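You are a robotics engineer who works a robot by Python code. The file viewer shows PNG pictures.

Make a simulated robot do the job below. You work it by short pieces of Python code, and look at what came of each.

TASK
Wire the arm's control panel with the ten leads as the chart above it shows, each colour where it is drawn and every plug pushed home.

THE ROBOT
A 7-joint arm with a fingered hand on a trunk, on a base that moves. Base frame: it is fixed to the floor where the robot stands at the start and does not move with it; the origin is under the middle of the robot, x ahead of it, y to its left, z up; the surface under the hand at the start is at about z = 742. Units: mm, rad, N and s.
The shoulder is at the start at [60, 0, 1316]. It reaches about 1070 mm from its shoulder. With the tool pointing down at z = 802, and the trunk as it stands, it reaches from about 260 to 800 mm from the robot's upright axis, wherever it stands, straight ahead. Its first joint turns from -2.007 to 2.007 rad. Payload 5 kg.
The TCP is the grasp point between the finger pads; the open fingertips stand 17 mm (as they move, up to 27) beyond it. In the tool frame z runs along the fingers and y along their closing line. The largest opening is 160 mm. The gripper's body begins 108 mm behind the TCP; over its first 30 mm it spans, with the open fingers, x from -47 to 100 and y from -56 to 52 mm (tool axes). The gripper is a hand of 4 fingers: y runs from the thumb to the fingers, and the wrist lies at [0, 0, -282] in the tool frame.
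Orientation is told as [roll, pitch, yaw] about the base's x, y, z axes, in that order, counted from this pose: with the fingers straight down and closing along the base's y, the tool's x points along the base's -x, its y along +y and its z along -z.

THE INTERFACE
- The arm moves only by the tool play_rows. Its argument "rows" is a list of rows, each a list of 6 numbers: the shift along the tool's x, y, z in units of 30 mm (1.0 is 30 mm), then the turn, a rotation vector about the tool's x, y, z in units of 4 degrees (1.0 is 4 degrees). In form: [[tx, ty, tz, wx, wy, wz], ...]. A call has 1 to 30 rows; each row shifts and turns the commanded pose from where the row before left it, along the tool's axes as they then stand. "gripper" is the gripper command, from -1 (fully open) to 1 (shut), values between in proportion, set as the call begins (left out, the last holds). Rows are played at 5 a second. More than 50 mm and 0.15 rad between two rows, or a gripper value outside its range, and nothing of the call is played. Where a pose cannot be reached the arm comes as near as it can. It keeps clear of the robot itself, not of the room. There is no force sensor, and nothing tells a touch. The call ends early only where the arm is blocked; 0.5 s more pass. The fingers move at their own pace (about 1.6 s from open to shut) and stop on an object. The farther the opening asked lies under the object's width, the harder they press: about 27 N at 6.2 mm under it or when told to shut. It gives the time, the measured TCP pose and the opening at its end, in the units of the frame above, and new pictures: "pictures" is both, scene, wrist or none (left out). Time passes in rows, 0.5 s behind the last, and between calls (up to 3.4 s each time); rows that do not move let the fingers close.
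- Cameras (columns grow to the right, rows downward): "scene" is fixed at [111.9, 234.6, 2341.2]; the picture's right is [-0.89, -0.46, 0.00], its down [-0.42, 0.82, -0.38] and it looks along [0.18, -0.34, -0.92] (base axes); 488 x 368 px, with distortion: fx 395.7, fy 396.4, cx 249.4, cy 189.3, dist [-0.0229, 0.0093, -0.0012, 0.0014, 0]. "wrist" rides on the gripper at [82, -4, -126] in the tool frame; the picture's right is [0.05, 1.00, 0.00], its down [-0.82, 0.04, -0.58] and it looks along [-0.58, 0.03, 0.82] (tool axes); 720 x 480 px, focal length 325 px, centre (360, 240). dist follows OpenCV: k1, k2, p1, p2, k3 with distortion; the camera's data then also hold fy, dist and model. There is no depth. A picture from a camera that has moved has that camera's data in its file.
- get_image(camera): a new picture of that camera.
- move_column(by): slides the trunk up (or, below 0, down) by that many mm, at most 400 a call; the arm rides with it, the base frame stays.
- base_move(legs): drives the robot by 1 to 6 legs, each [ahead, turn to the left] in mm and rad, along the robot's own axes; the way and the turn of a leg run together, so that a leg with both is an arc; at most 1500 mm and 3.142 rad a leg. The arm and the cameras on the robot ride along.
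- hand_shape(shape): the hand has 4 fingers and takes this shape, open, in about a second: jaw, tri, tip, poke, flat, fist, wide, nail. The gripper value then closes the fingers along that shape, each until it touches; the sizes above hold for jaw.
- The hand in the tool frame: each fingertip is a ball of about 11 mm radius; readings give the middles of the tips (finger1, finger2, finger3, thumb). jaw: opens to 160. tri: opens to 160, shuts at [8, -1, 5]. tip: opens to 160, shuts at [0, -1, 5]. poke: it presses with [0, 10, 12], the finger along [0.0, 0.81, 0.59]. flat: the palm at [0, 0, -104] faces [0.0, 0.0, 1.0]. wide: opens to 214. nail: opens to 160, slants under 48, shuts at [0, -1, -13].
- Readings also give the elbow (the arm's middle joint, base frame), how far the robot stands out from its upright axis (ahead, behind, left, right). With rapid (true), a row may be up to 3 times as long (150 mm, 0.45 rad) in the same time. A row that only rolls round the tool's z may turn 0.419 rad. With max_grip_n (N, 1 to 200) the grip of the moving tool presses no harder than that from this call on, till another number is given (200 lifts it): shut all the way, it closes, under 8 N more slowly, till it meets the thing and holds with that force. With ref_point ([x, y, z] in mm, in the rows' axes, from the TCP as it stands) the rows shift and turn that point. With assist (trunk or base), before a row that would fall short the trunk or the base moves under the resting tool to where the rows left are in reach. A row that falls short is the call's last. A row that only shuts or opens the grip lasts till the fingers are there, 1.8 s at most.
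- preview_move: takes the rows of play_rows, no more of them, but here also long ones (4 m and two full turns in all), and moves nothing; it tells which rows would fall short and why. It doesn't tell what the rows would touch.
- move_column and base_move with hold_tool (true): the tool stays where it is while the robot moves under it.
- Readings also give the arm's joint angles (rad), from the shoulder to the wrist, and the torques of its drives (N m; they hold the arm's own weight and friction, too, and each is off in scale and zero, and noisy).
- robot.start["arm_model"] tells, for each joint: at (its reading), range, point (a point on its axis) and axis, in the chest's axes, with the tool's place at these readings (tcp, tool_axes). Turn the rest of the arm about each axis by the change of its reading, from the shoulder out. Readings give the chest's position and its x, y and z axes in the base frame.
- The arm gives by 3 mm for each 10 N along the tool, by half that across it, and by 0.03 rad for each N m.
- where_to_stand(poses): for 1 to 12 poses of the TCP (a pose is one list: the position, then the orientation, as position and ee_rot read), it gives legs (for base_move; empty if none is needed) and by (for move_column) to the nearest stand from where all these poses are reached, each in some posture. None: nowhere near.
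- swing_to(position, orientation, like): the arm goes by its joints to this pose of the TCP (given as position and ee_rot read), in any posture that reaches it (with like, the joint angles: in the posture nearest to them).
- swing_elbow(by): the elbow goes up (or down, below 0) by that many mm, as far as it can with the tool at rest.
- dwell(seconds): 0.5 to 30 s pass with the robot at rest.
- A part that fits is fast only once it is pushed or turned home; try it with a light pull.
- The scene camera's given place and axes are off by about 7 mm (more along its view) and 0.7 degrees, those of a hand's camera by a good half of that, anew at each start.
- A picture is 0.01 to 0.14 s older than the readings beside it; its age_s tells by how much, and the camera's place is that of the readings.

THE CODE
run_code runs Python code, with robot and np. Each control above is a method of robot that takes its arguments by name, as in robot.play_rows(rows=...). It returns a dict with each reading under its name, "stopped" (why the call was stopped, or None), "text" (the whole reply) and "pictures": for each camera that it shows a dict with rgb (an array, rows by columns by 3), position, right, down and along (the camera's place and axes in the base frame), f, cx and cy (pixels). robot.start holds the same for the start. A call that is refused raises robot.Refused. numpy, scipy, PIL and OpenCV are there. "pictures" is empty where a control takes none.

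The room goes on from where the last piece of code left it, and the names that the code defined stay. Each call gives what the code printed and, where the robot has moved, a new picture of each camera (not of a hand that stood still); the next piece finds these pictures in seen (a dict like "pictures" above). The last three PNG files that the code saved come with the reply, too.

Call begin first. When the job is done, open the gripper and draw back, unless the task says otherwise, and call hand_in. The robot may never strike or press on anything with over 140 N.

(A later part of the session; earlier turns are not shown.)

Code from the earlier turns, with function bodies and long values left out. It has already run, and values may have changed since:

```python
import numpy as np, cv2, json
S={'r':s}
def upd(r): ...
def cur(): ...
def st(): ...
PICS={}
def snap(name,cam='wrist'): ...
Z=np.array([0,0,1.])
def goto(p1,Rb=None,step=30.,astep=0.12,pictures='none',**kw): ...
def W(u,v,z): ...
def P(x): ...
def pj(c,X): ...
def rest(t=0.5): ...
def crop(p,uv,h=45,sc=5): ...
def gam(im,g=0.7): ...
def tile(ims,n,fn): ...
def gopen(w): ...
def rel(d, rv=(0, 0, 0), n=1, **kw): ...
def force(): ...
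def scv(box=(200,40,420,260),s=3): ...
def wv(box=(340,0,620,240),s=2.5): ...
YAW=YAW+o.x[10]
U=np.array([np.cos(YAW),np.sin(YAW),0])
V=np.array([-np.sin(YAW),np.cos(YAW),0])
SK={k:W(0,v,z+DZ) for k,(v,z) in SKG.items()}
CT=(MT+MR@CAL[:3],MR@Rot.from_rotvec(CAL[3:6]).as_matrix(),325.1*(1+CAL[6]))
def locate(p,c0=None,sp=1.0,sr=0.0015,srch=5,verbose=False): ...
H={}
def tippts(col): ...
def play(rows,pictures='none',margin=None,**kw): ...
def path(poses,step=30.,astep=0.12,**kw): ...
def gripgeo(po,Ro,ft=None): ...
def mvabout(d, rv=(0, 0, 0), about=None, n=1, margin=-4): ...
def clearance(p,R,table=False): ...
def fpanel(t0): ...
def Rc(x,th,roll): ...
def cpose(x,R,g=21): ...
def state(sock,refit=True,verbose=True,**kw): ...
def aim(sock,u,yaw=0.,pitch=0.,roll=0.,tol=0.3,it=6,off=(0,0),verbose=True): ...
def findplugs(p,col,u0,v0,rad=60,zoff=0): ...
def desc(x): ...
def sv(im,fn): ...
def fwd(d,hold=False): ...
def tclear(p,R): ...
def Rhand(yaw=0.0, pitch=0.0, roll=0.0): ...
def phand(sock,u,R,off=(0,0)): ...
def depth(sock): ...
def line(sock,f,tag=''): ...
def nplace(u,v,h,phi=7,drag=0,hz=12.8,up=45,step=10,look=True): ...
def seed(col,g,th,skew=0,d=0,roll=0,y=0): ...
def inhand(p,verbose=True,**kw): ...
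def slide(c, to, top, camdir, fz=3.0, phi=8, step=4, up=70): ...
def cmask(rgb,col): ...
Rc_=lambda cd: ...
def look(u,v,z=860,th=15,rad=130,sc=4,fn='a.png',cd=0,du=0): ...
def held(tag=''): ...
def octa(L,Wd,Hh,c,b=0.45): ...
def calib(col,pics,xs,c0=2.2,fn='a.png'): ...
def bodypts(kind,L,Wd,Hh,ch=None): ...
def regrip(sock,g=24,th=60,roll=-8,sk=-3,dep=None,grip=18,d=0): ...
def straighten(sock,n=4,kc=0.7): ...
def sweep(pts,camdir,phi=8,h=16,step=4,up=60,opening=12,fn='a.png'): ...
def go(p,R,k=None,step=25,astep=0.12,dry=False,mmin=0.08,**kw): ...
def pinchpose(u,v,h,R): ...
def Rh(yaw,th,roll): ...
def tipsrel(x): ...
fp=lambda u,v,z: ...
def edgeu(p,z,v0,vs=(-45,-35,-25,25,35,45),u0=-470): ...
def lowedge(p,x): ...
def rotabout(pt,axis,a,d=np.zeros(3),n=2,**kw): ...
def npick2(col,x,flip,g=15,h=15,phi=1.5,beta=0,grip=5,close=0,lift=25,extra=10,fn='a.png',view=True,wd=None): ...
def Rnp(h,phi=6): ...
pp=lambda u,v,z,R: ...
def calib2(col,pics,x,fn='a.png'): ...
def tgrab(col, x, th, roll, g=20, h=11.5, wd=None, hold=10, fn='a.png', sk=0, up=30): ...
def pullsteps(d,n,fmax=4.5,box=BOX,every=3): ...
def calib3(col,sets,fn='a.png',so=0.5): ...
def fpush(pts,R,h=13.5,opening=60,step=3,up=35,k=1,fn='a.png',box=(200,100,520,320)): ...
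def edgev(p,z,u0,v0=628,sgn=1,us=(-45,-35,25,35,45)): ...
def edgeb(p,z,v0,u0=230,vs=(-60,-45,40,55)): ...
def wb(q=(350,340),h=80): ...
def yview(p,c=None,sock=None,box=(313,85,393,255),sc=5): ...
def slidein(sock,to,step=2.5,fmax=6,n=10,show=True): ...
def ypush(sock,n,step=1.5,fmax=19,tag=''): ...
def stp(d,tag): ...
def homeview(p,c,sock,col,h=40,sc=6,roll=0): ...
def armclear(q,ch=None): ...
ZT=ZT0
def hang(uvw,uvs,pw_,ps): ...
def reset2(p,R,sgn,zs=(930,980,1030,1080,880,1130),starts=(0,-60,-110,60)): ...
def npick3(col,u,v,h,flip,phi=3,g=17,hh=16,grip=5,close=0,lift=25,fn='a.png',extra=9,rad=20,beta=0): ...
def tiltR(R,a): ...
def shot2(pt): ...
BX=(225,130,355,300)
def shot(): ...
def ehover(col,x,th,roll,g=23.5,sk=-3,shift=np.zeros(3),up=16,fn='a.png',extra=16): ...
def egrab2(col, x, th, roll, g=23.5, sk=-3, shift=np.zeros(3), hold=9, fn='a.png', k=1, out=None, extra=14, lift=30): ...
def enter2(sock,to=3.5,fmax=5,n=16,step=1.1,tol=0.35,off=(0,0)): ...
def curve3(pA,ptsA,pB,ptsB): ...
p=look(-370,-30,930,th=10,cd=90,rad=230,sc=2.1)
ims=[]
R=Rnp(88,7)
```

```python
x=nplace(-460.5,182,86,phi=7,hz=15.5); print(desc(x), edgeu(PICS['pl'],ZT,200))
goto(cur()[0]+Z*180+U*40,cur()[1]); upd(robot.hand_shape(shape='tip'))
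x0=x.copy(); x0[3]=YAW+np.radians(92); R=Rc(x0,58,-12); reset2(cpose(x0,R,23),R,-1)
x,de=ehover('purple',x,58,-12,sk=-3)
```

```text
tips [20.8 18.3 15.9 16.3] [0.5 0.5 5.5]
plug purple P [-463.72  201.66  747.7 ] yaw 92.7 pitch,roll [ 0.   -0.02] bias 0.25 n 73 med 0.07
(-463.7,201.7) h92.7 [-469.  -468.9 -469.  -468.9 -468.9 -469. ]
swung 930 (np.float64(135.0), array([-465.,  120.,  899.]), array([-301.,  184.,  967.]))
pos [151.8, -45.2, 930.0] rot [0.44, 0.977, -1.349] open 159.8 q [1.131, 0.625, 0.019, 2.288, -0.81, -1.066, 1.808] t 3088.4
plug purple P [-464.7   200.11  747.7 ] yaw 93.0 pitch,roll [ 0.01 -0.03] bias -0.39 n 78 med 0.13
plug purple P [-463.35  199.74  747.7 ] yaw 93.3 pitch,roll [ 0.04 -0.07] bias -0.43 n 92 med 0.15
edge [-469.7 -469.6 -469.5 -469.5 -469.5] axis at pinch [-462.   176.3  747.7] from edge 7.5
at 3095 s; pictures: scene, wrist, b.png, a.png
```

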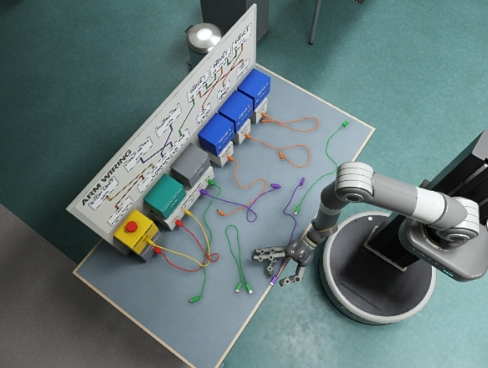

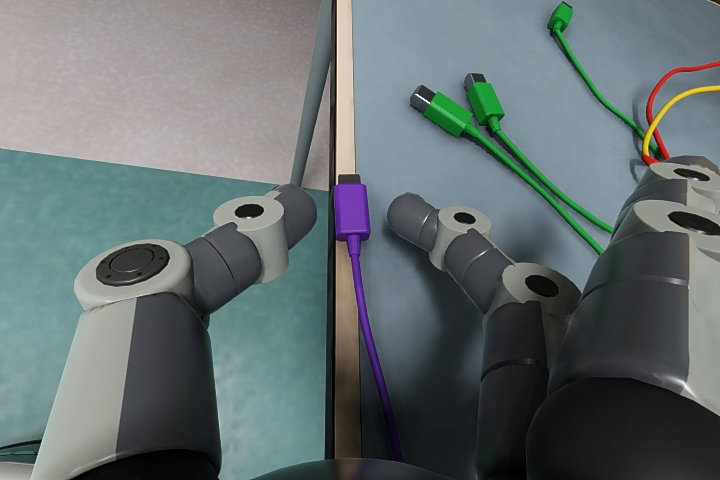

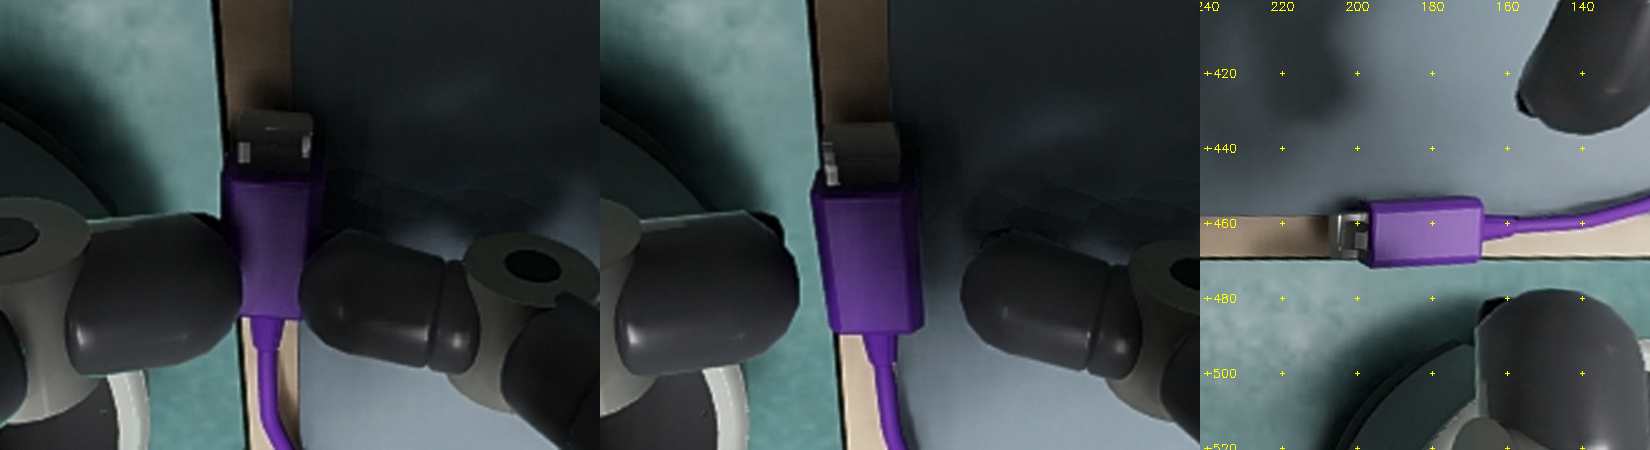

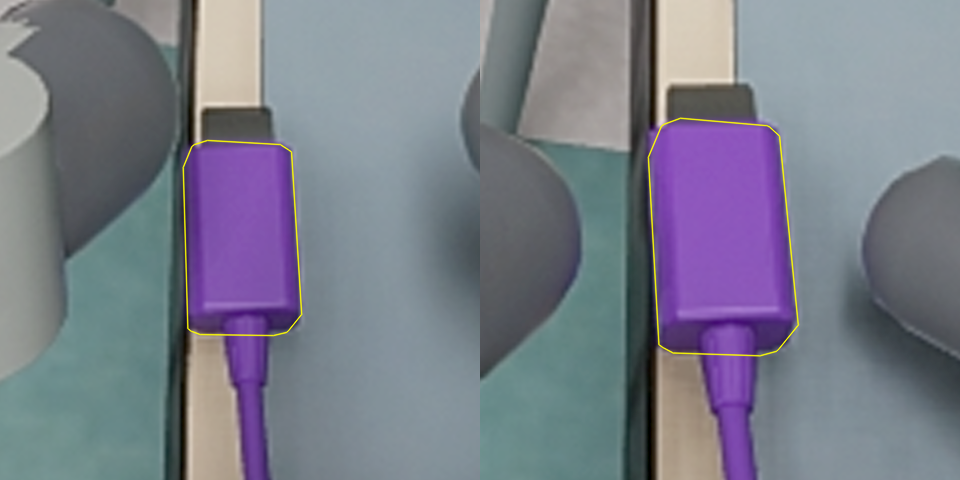

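```python
egrab2('purple',x,58,-12,g=24.5,sk=-2,shift=-U*(de-6.5),extra=14,hold=9)
```

```text
tips [73.8 14.  23.   2.4] [ 1.1  0.5 -0.5] drop 1.7
11.9 [0.6, 15.8, 6.9] [-1.0, -20.1, 4.4] [12.3  3.5] [ 0.6 -0.   0.8]
11.7 [[29.8, 95.4, 4.2], [0.6, 14.9, 6.7], [-31.2, 97.6, 2.4], [0.7, -20.0, 3.8]]
[(0.16, np.float64(20.5)), (0.17, np.float64(20.6)), (0.17, np.float64(20.7)), (0.34, np.float64(21.0))]
   in hand: g 20.3 d 0.1 th 65.0 skew -3.8 y -2.6 [137, 77, -0.08, 0.17]
at 3106 s; pictures: scene, wrist, a.png
```

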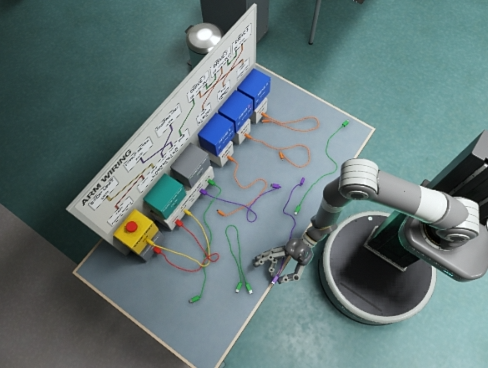

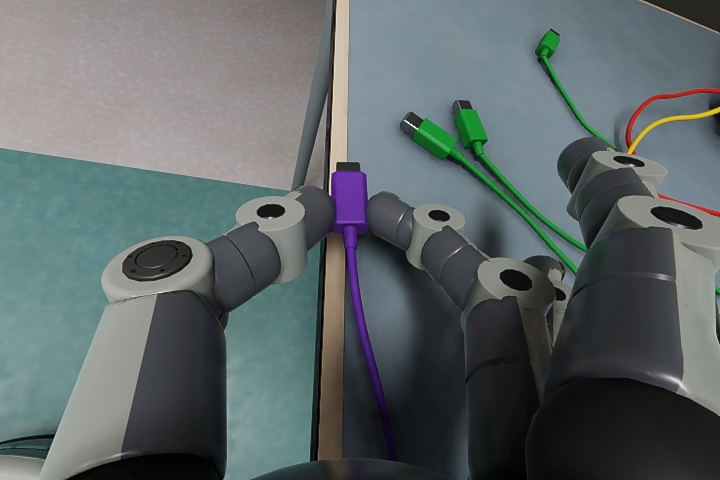

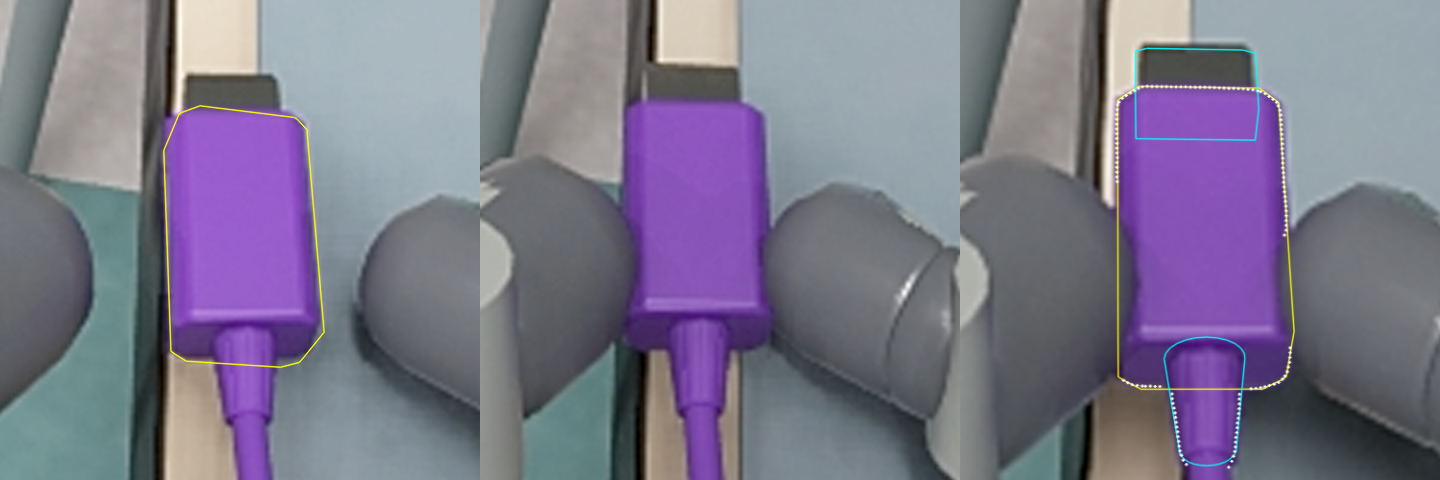

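```python
def carry2(sock,roll=0,via=None,lift=30,zv=None,off=(0,0)):
    rel(Z*lift+U*10,n=4); R=Rhand(roll=roll); s=P(SK[sock])
    for v_ in (via or []): go(W(*v_[:3]),Rhand(yaw=v_[3],roll=roll),step=15,astep=0.08)
    go(W(-200,s[1],s[2]+60 if zv is None else zv),R,step=15,astep=0.08); rest(); p=snap('h1'); inhand(p,rngs=(4,3,2,2))
    if H['fit']['med']>0.3 or H['fit']['n']<60: raise RuntimeError('check plug')
    R=Rhand(roll=roll)
    path([(phand(sock,-60,R,off)+Z*10,R),(phand(sock,-22,R,off),R)],step=12); rest(); st()
    return aim(sock,-5,roll=roll,off=off,tol=0.8 if any(off) else 0.3,it=4)
def touchface(sock,fmax=4.0,n=12):
    H['t0']=(force()[1]+(rest(),force()[1])[1])/2; es=[]; a0=H['ang'].copy()
    for i in range(n):
        mvabout([1.5 if H['e'][0]<-3.5 else 0.9,0,0],margin=-3); im=state(sock,verbose=False); f=fpanel(H['t0']); line(sock,f); es.append((H['e'][0],f[0]))
        if len(es)>2 and f[0]<-fmax and es[-2][1]<-1.5: break
        if f[0]<-7 or np.abs(H['ang']-a0)[1:].max()>2.5: break
    return im
def setdelta(e0):
    # the nose was on the face at a read depth e0: slide the in-hand pose along the camera's ray
    d=H['tip']-H['c'][0]; d/=np.linalg.norm(d); dl=-e0/(d@U); dt=H['tR'].T@d*dl
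    H['hp']=H['hp']+dt; g,dd=gripgeo(H['hp'],H['hR']); H.update(g=g,d=dd,sd=0.15); print('along ray %.1f -> g %.1f d %.1f'%(dl,g,dd))
R=Rhand(roll=0); print('hand roll',np.degrees(np.arcsin(R[2,1])),clearance(phand('cc',9,R),R),tclear(phand('cc',9,R),R)[[10,12,16]])
rel(Z*80+U*15,n=6); held(); fwd(125,hold=True); held()
im=carry2('cc',via=[(-330,140,900,50)],lift=30,zv=880,off=(0,7))
sv(touchface('cc'),'a.png')
```

```text
hand roll 1.290597561239523 (np.float64(4.253104007222834), np.int64(9), np.int64(1)) [10. 11. 40.]
 opening 11.7 z 868
base [-854.69 -165.22] 89.1 None []
 opening 11.7 z 867
   in hand: g 20.2 d 0.4 th 64.4 skew -4.7 y -2.2 [133, 73, -0.14, 0.2]
pos [547.9, -165.8, 797.2] rot [0.127, 1.128, 3.041] open 12.1 q [1.159, 1.227, 0.035, 1.438, 0.969, -0.885, 1.367] t 3121.3
tip [-22.4   -0.73   6.26] roll,up,left [ 1.   0.9 -0.1] idle -37.2 k 46 | g 20.3 d 0.6 th 63.6 skew -4.8 y -2.3 [139, 76, -0.15, 0.21]
tip [-5.3   0.59  6.98] roll,up,left [0.9 1.4 0.4] idle -19.5 k 42 | g 20.3 d 0.6 th 63.1 skew -4.9 y -2.3 [139, 77, -0.19, 0.19]
tip [-5.09  0.5   7.09] roll,up,left [ 0.1  0.6 -0. ] idle -19.2 k 42 | g 20.2 d 0.7 th 62.5 skew -4.9 y -2.3 [141, 78, -0.2, 0.19]
 dep 2.0 e [-4.   0.5  7.7] ang [-0.   0.3 -0.1] idle -18 F [-0.   0.2  0.1] | g 20.2 d 0.6 th 62.8 skew -4.9 y -2.3 [141,  0.16
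 dep 3.5 e [-2.5  0.2  7.8] ang [-0.   0.5 -0. ] idle -17 F [-1.1  0.3  0.5] | g 20.2 d 0.7 th 62.5 skew -4.9 y -2.3 [140,  0.19
 dep 4.1 e [-1.8 -0.1  7.6] ang [ 0.1  1.  -0.1] idle -16 F [ 1.   1.2 -1.9] | g 20.0 d 0.7 th 61.9 skew -4.8 y -2.3 [140,  0.17
 dep 4.0 e [-1.7 -0.1  7.6] ang [ 0.1  1.5 -0. ] idle -16 F [-1.3  0.6 -0.9] | g 20.1 d 0.8 th 61.4 skew -4.8 y -2.3 [143,  0.19
 dep 4.0 e [-2.   0.   7.7] ang [-0.   0.1 -0.3] idle -15 F [-4.  -0.4 -0.6] | g 20.6 d 0.7 th 62.9 skew -4.7 y -2.2 [138,  0.19
 dep 3.7 e [-2.2 -0.   7.6] ang [-0.   0.2 -0.3] idle -15 F [-4.1  0.5 -1. ] | g 20.8 d 0.5 th 62.8 skew -4.7 y -2.2 [135,  0.21
at 3126 s; pictures: scene, wrist, a.png
```

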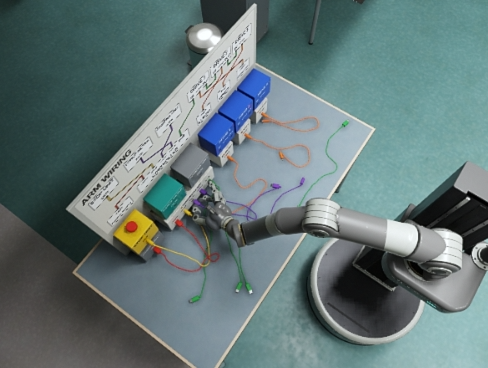

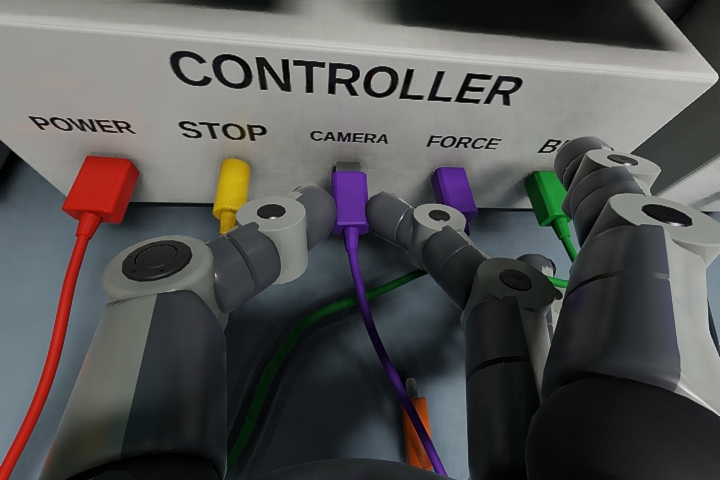

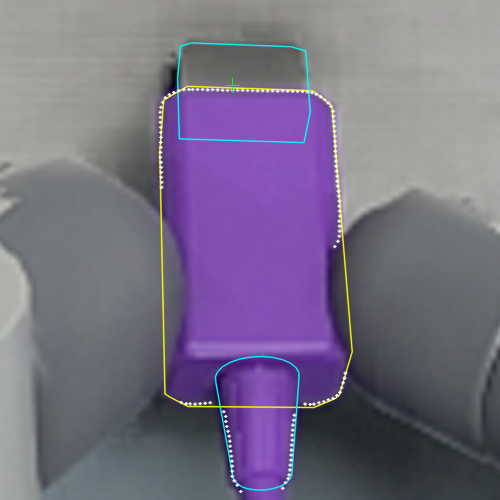

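```python
setdelta(-1.95)
mvabout([-5,0,0],margin=-3); aim('cc',-3.5,roll=0,tol=0.3,it=6)
def enter3(sock,to=3.5,fmax=5,n=14,step=0.9,tol=0.3):
    ims=[]; H['t0']=(force()[1]+(rest(),force()[1])[1])/2; waits=0; a0=H['ang'].copy()
    for i in range(n):
        e=H['e']; out=e[0]<-1.0; lat=-0.7*e[1:]*(np.abs(e[1:])>0.2) if out else np.zeros(2); du=step
        if out and e[0]>-2.6 and np.abs(e[1:]).max()>tol and waits<4: du=0; waits+=1
        mvabout([du,*lat],margin=-3); ims.append(state(sock,verbose=False)); f=fpanel(H['t0']); line(sock,f)
        if depth(sock)>to or f[0]<-fmax or (depth(sock)<1.5 and np.abs(H['ang']-a0)[1:].max()>3): break
    tile(ims[-4:],4,'a.png'); return depth(sock)
enter3('cc')
```

```text
along ray 3.0 -> g 22.7 d 2.7
tip [-1.54 -0.12  7.25] roll,up,left [0.7 2.7 0.2] idle -16.3 k 41 | g 21.9 d 2.7 th 60.3 skew -5.0 y -2.3 [139, 79, -0.16, 0.18]
tip [-4.4  -0.15 -0.32] roll,up,left [0.5 0.1 0.2] idle -17.7 k 42 | g 22.0 d 2.7 th 60.5 skew -4.9 y -2.3 [138, 79, -0.16, 0.18]
tip [-4.24 -0.3  -0.3 ] roll,up,left [ 0.4 -0.3  0.1] idle -17.5 k 42 | g 22.0 d 2.7 th 60.8 skew -4.9 y -2.3 [138, 79, -0.13, 0.18]
tip [-3.53  0.04  0.53] roll,up,left [ 0.4 -0.1  0.1] idle -16.8 k 42 | g 22.0 d 2.7 th 60.7 skew -4.9 y -2.3 [139, 79, -0.14, 0.18]
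tip [-3.23  0.31  0.45] roll,up,left [ 0.4 -0.3  0.1] idle -16.5 k 41 | g 22.0 d 2.7 th 60.8 skew -4.9 y -2.3 [138, 79, -0.13, 0.17]
tip [-3.26  0.38  0.53] roll,up,left [0.4 0.2 0.1] idle -16.5 k 41 | g 21.9 d 2.7 th 60.3 skew -4.9 y -2.3 [138, 79, -0.16, 0.18]
 dep -3.0 e [-2.5 -0.4 -0.6] ang [ 0.5 -0.1  0.1] idle -16 F [ 1.8  0.5 -1.5] | g 22.0 d 2.7 th 60.7 skew -4.9 y -2.3 [138,  0.18
 dep -2.9 e [-2.5 -0.5 -0.5] ang [ 0.4 -0.2  0. ] idle -16 F [ 0.1  0.2 -0.1] | g 22.0 d 2.7 th 60.7 skew -4.9 y -2.3 [138,  0.18
 dep -2.4 e [-2.5 -0.4  0.1] ang [ 0.2 -0.6 -0. ] idle -16 F [-0.7 -0.1  0.6] | g 22.0 d 2.7 th 61.0 skew -4.9 y -2.4 [136,  0.18
 dep -2.7 e [-3.   0.5  0.3] ang [ 0.4 -0.1  0.1] idle -16 F [-0.8 -0.4  0.8] | g 22.0 d 2.7 th 60.6 skew -4.9 y -2.3 [138,  0.18
 dep -1.8 e [-2.   0.6  0.3] ang [0.4 0.4 0.2] idle -15 F [-0.1  0.5  0.1] | g 21.9 d 2.7 th 60.2 skew -5.0 y -2.3 [139,  0.18
 dep -1.6 e [-1.6  0.3 -0. ] ang [0.3 0.2 0.1] idle -15 F [ 1.2  0.2 -0.9] | g 21.9 d 2.7 th 60.3 skew -4.9 y -2.3 [138,  0.19
 dep -0.5 e [-0.9 -0.1  0.9] ang [0.8 1.9 0.4] idle -14 F [ 0.3  0.6 -0.4] | g 22.0 d 2.7 th 58.6 skew -5.1 y -2.4 [138,  0.17
 dep -0.5 e [-0.8 -0.2  0.6] ang [0.8 1.5 0.3] idle -14 F [-5.3 -1.   2.9] | g 22.1 d 2.7 th 59.1 skew -5.0 y -2.4 [140,  0.17
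at 3133 s; pictures: scene, wrist, a.png
```

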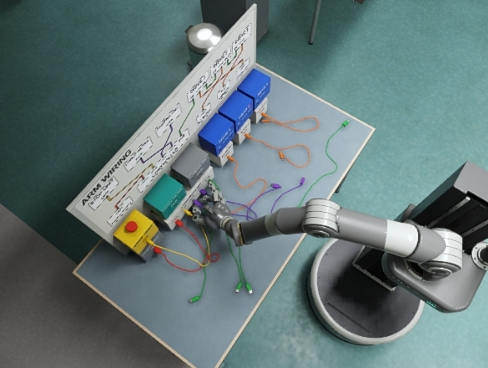

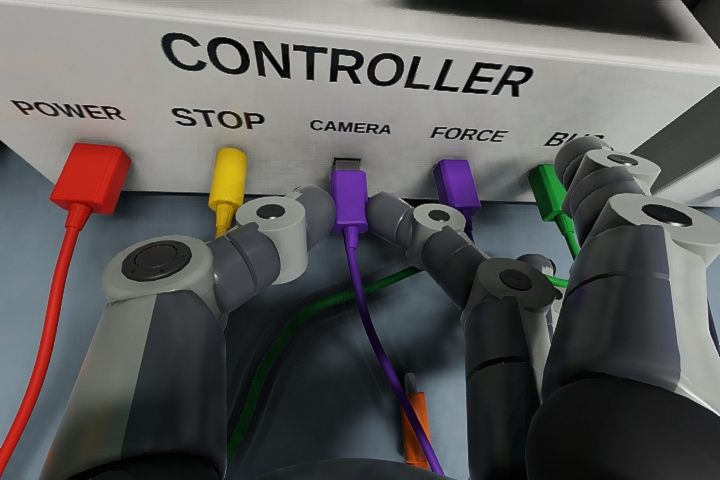

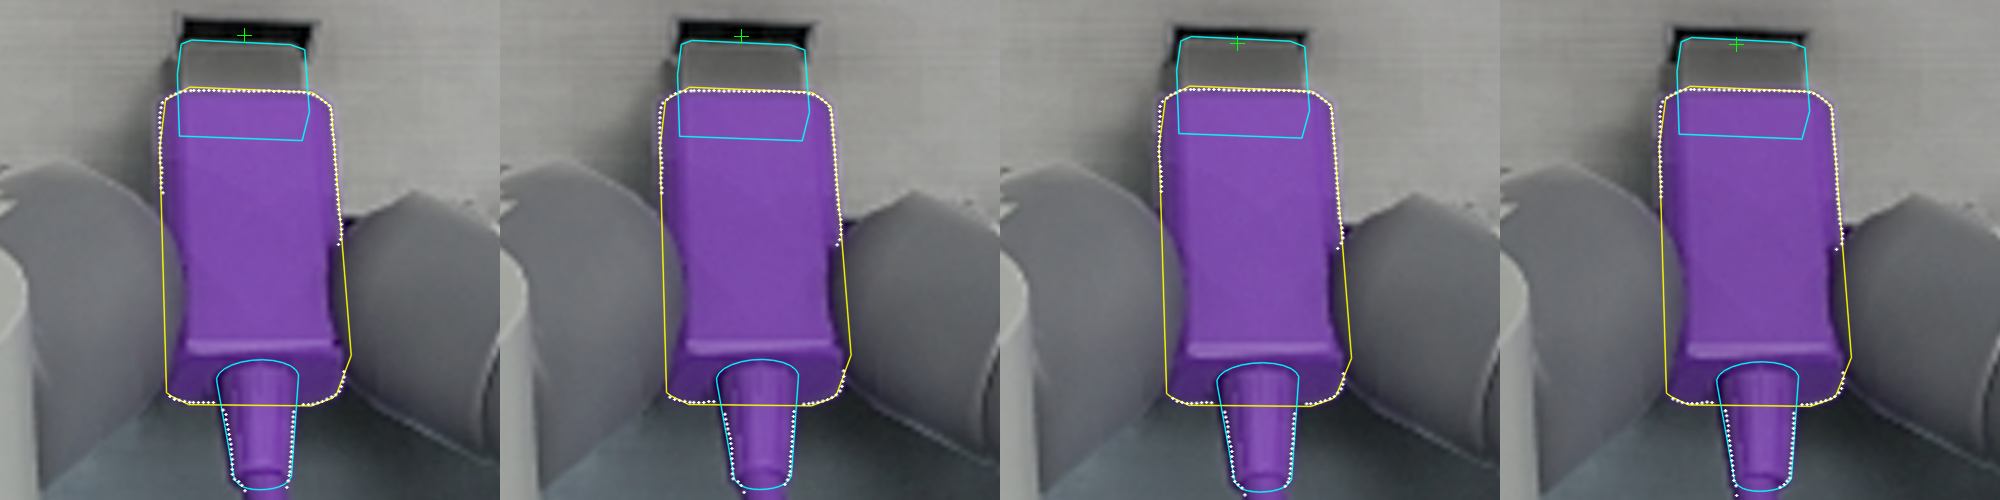

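```python
p=snap('z'); c,k=locate(p); q=pj(c,SK['cc']); print(q,tippts('purple').min(0),tippts('purple').max(0))
im=gam(crop(p,q+[0,6],24,18),0.8).copy()
im2=im.copy()
for (du,hv,hz,colr) in [(0,6.3,2.55,(0,255,0))]:
    pts=np.array([SK['cc']+U*du+V*a*hv+Z*b*hz for a,b in [(1,1),(-1,1),(-1,-1),(1,-1)]]); qq=(pj(c,pts)-q-[0,6]+24)*18
    cv2.polylines(im2,[qq.astype(np.int32)],True,colr,1,cv2.LINE_AA)
qq=(pj(CT,H['hp']+tippts('purple')@H['hR'].T)-q-[0,6]+24)*18
for a in qq: cv2.circle(im2,(int(a[0]),int(a[1])),2,(0,255,255),-1)
tile([im,im2],2,'a.png'); d=SK['cc']-c[0]; print(np.degrees(np.arctan2(-d[2],d@U)),np.linalg.norm(d))
```

```text
[346.36 160.87] [ 0.   -6.15 -2.4 ] [9.   6.15 2.4 ]
51.12946013261743 168.59920928094482
at 3133 s; pictures: a.png
```

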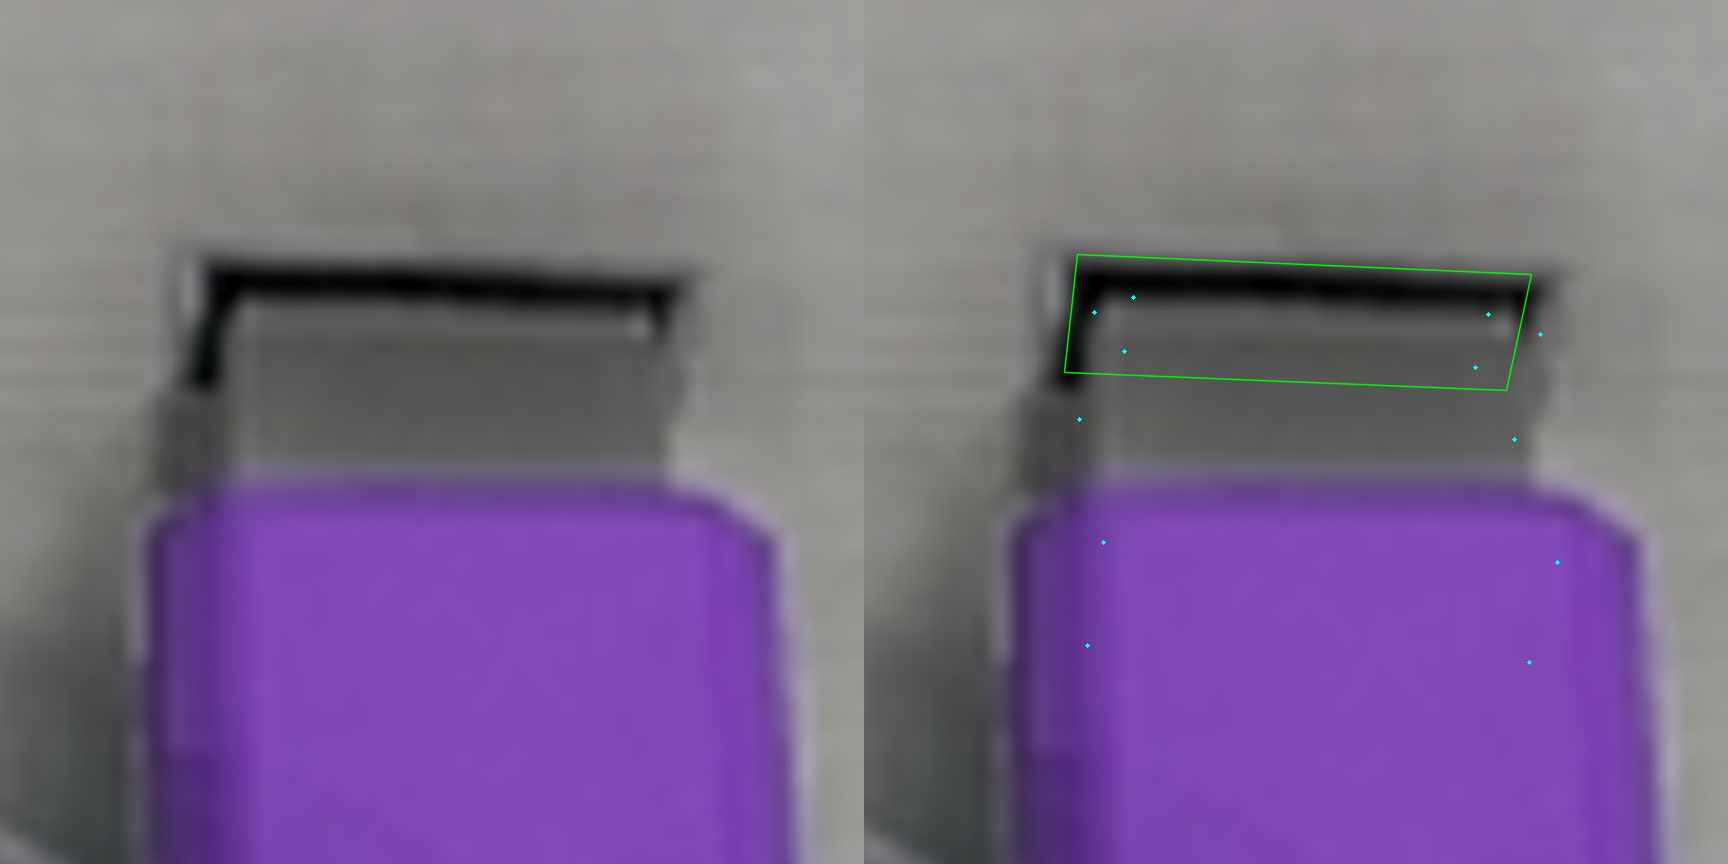

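```python
def fu(f): return round(f[0]+1.2*f[2],1)
def pushsteps(sock,n=5,step=0.8,fmax=8,amax=3.5,lat0=(0,0),to=99):
    ims=[]
    for i in range(n):
        a=np.radians(H['ang']); lat=np.clip(0.5*27*np.array([a[2],a[1]]),-.5,.5)*(np.abs(H['ang'][[2,1]])>[0.7,1.2])+(np.array(lat0) if i==0 else 0)
        mvabout([step,*lat],margin=-6); state(sock,verbose=False); f=fpanel(H['t0']); line(sock,f,'fu %.1f o %.1f'%(fu(f),S['r']['opening']))
        ims.append(gam(crop(PICS['st'],pj(H['c'],SK[sock])+[0,12],30,8),0.8))
        if fu(f)<-fmax or np.abs(H['ang'][1:]).max()>amax or depth(sock)>to: break
    tile(ims[-4:],len(ims[-4:]),'a.png')
pushsteps('cc',n=6,lat0=(0.2,0),fmax=7,to=3.5)
```

```text
fu -1.6 o 12.2 dep 0.5 e [-0.   0.1  0.9] ang [ 0.9  1.4 -0.1] idle -13 F [-0.9  0.5 -0.6] | g 21.8 d 2.7 th 59.1 skew -4.6 y -2.3 [138,  0.17
fu -2.3 o 12.2 dep 0.9 e [0.2 0.1 1.2] ang [0.7 1.  0. ] idle -13 F [-3.7  0.1  1.2] | g 21.7 d 2.7 th 59.5 skew -4.8 y -2.3 [139,  0.16
fu -3.2 o 12.2 dep 1.2 e [0.6 0.1 1.1] ang [0.6 1.  0.1] idle -13 F [-4.3 -0.1  0.9] | g 21.7 d 2.7 th 59.5 skew -4.9 y -2.3 [139,  0.17
fu -3.7 o 12.2 dep 1.7 e [1.1 0.1 1. ] ang [0.6 1.1 0. ] idle -12 F [-4.2 -0.2  0.4] | g 21.7 d 2.7 th 59.4 skew -4.8 y -2.3 [139,  0.18
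fu -4.3 o 12.2 dep 2.1 e [1.7 0.1 0.9] ang [ 0.6  1.9 -0.2] idle -11 F [-2.7  1.  -1.3] | g 21.5 d 2.7 th 58.6 skew -4.6 y -2.3 [138,  0.17
fu -4.9 o 12.2 dep 2.1 e [1.8 0.1 0.6] ang [0.5 1.1 0. ] idle -11 F [-3.8  0.9 -0.9] | g 21.5 d 2.7 th 59.3 skew -4.8 y -2.3 [139,  0.17
at 3136 s; pictures: scene, wrist, a.png
```

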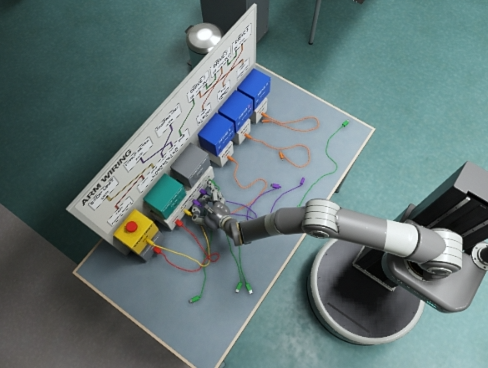

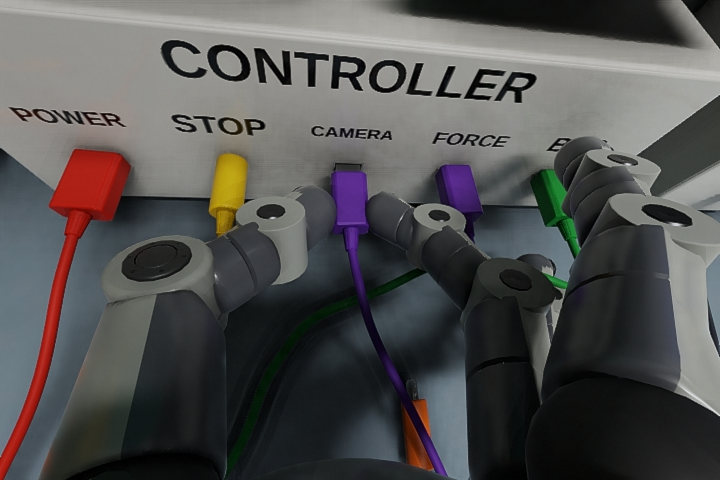

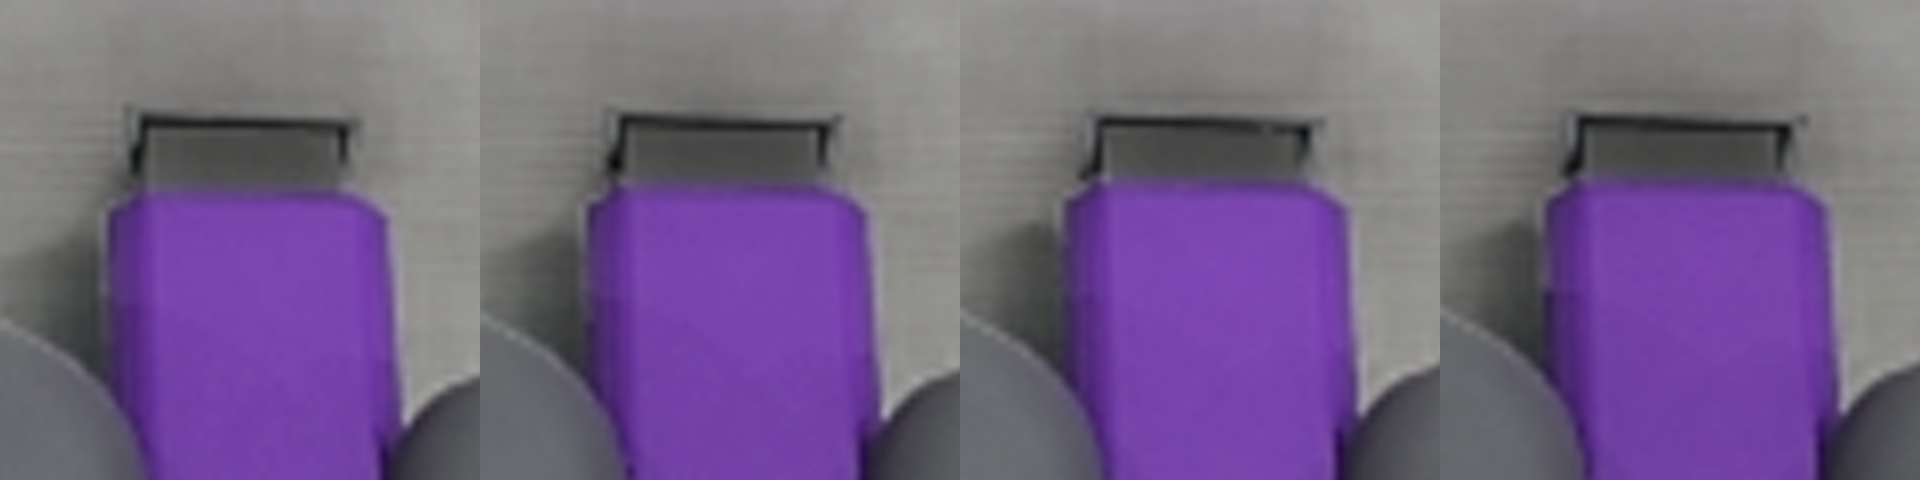

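```python
pushsteps('cc',n=7,step=0.9,fmax=9,to=4.2)
```

```text
fu -6.3 o 12.3 dep 2.3 e [1.8 0.1 0.9] ang [0.3 0.9 0.1] idle -11 F [-7.5 -0.4  1. ] | g 21.4 d 2.7 th 59.5 skew -4.9 y -2.3 [138,  0.19
fu -7.3 o 12.3 dep 2.9 e [2.5 0.  0.7] ang [0.2 0.5 0. ] idle -10 F [-7.3 -0.4 -0. ] | g 21.4 d 2.7 th 59.8 skew -5.0 y -2.2 [132,  0.17
fu -7.4 o 12.3 dep 3.1 e [2.4 0.1 1.1] ang [ 0.1  0.8 -0.1] idle -10 F [-7.8  0.4  0.3] | g 21.7 d 2.7 th 59.5 skew -4.8 y -2.1 [132,  0.19
fu -8.9 o 12.5 dep 3.7 e [3.2 0.1 0.8] ang [0. 1. 0.] idle -9 F [-8.8 -0.2 -0.1] | g 21.6 d 2.7 th 59.2 skew -4.9 y -2.0 [133,  0.16
fu -10.2 o 12.6 dep 3.7 e [3.3 0.1 0.7] ang [0.3 0.5 0. ] idle -9 F [-11.3  -0.7   0.9] | g 21.6 d 2.7 th 59.7 skew -5.0 y -2.0 [133,  0.17
at 3138 s; pictures: scene, wrist, a.png
```

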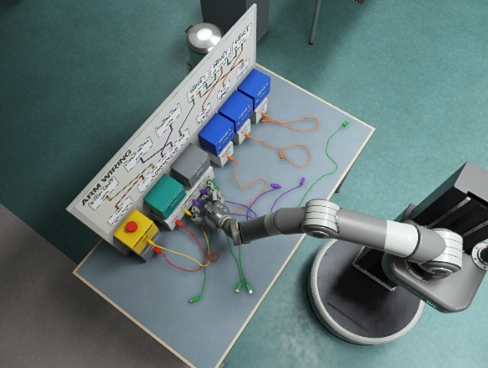

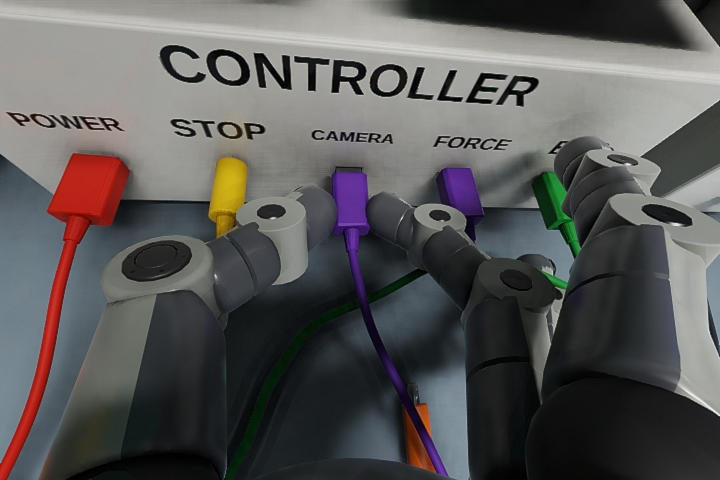

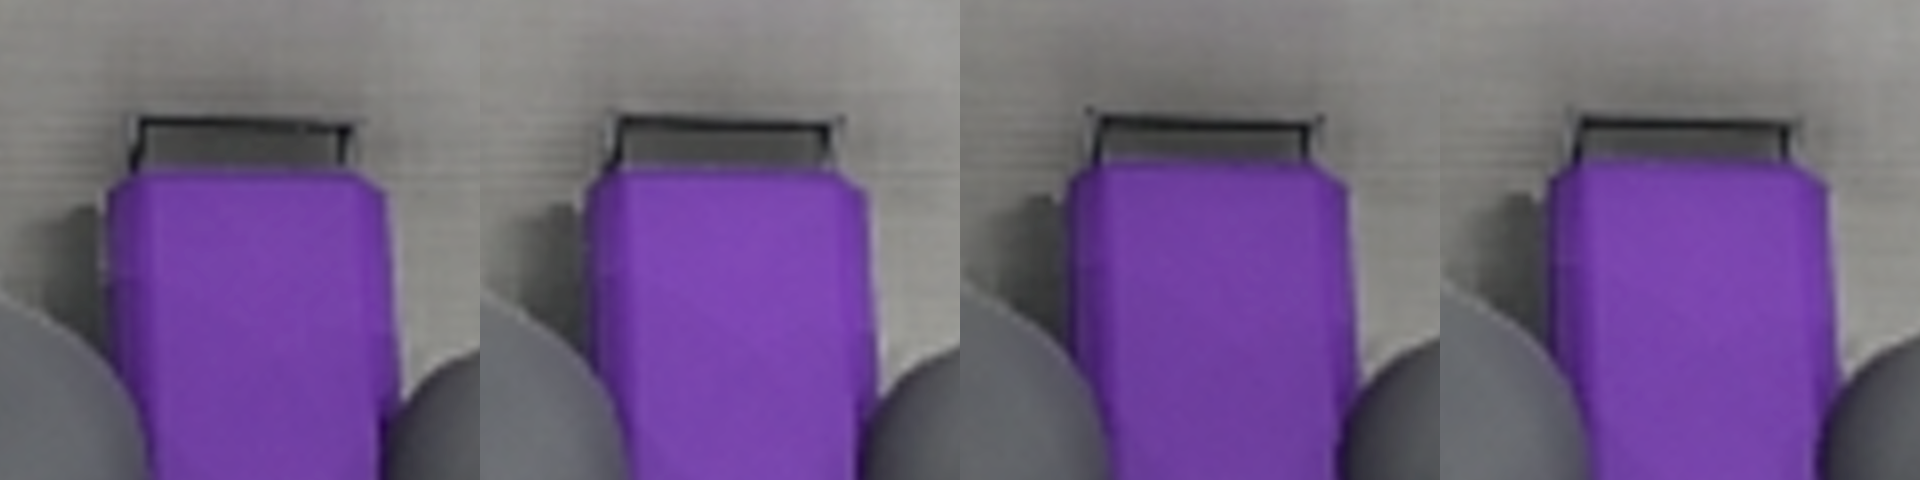

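```python
for i in range(5):
    f=fpanel(H['t0'])
    if fu(f)>-2.5: break
    mvabout([0.4*fu(f),0,0],margin=-9); state('cc',verbose=False); line('cc',fpanel(H['t0']),'ease')
if depth('cc')>2.8:
    regrip('cc',g=23,th=60,roll=-3,sk=-4,grip=16,d=0.5); H['sd']=0.5
```

```text
ease dep 4.1 e [3.4 0.1 0.9] ang [ 0.1 -0.1  0.2] idle -9 F [-7.2 -0.4  2. ] | g 22.0 d 2.7 th 60.4 skew -5.2 y -2.2 [132,  0.15
ease dep 4.2 e [3.6 0.1 1. ] ang [0.4 0.6 0.4] idle -10 F [-4.9 -0.6  2.9] | g 21.6 d 2.7 th 59.7 skew -5.4 y -2.3 [139,  0.17
regrip dep 4.1 e [ 3.9 -0.   0.5] ang [ 1.2  1.5 -2.9] idle -14 F [ 4.6  0.7 -1.6] | g 21.9 d 0.5 th 58.4 skew -4.4 y -0.3 [144,  0.13
at 3146 s; pictures: scene, wrist, a.png
```

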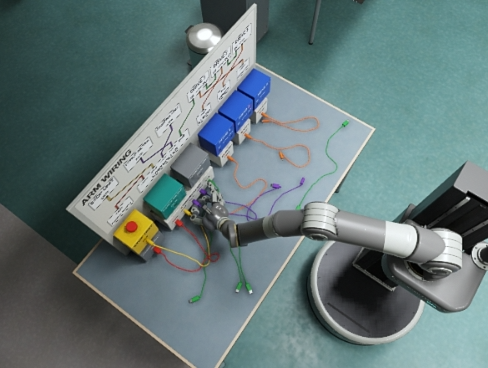

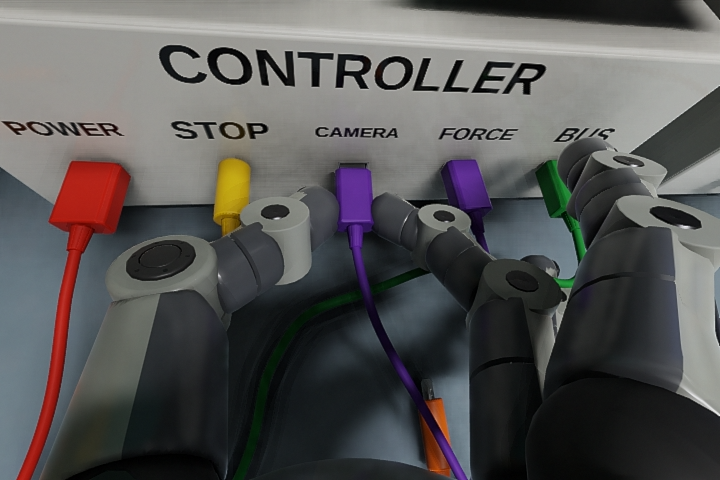

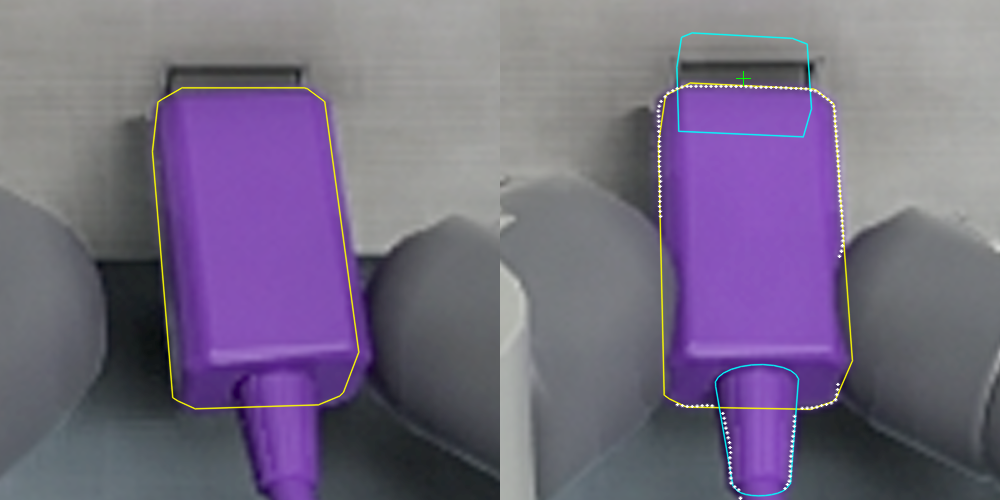

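```python
straighten('cc'); pushsteps('cc',n=16,step=1.3,fmax=20,amax=4,to=8.6)
```

```text
str dep 4.1 e [ 3.8 -0.   0.5] ang [ 1.2  1.2 -2.7] idle -14 F [ 4.3  1.6 -1.3] | g 22.0 d 0.5 th 58.6 skew -4.6 y -0.4 [144,  0.16
str dep 4.2 e [ 3.7 -0.   0.8] ang [ 1.1  1.2 -2. ] idle -14 F [ 3.3  2.6 -2. ] | g 21.9 d 0.6 th 58.6 skew -5.2 y -0.5 [144,  0.13
str dep 4.2 e [ 3.7 -0.1  0.8] ang [ 0.8  0.3 -0.8] idle -13 F [ 2.   3.3 -1.7] | g 21.8 d 0.6 th 59.4 skew -6.3 y -0.5 [144,  0.14
str dep 4.2 e [ 3.7 -0.1  0.8] ang [ 0.7 -0.1 -0.1] idle -13 F [ 3.4  4.3 -2.8] | g 21.9 d 0.6 th 59.7 skew -7.0 y -0.6 [142,  0.13
fu -2.7 o 14.1 dep 4.2 e [ 3.6 -0.1  0.8] ang [ 0.3 -0.1  0.1] idle -13 F [-2.1  3.6 -0.5] | g 21.8 d 0.6 th 59.7 skew -7.3 y -0.6 [141,  0.13
fu -4.7 o 14.2 dep 4.2 e [ 3.6 -0.1  0.7] ang [ 0.2 -0.6  0.2] idle -13 F [-4.   4.  -0.6] | g 21.8 d 0.6 th 60.1 skew -7.4 y -0.6 [140,  0.1
fu -7.8 o 14.3 dep 4.2 e [ 3.7 -0.1  0.8] ang [ 0.  -0.3  0.3] idle -13 F [-6.8  3.8 -0.8] | g 21.5 d 0.6 th 59.8 skew -7.5 y -0.4 [134,  0.12
fu -8.1 o 14.4 dep 4.2 e [ 3.7 -0.2  0.7] ang [ 0.2 -0.   0.3] idle -13 F [-7.9  3.1 -0.2] | g 21.3 d 0.6 th 59.4 skew -7.4 y -0.3 [135,  0.14
fu -10.4 o 14.5 dep 4.7 e [ 4.2 -0.3  0.6] ang [ 0.2 -0.9  0.2] idle -12 F [-8.8  3.2 -1.3] | g 21.1 d 0.6 th 60.3 skew -7.5 y -0.2 [133,  0.11
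fu -9.6 o 14.6 dep 6.6 e [ 6.1 -0.4  0.6] ang [-0.3 -1.3 -0.3] idle -10 F [-8.6  2.6 -0.8] | g 21.0 d 0.6 th 60.7 skew -7.0 y -0.1 [131,  0.13
fu -10.8 o 14.6 dep 7.3 e [ 6.8 -0.4  0.6] ang [-0.1 -1.  -0.2] idle -9 F [-10.3   3.2  -0.4] | g 21.0 d 0.6 th 60.4 skew -7.1 y -0.1 [133,  0.13
fu -10.7 o 14.6 dep 8.5 e [ 8.1 -0.5  0.5] ang [ 0.3 -0.8 -0.1] idle -8 F [-10.9   2.9   0.2] | g 21.0 d 0.6 th 60.2 skew -7.2 y -0.1 [134,  0.14
fu -11.2 o 14.6 dep 8.9 e [ 8.6 -0.5  0.4] ang [ 0.3 -0.6 -0.3] idle -8 F [-11.9   3.1   0.6] | g 21.0 d 0.6 th 60.1 skew -7.0 y -0.1 [133,  0.11
at 3152 s; pictures: scene, wrist, a.png
```

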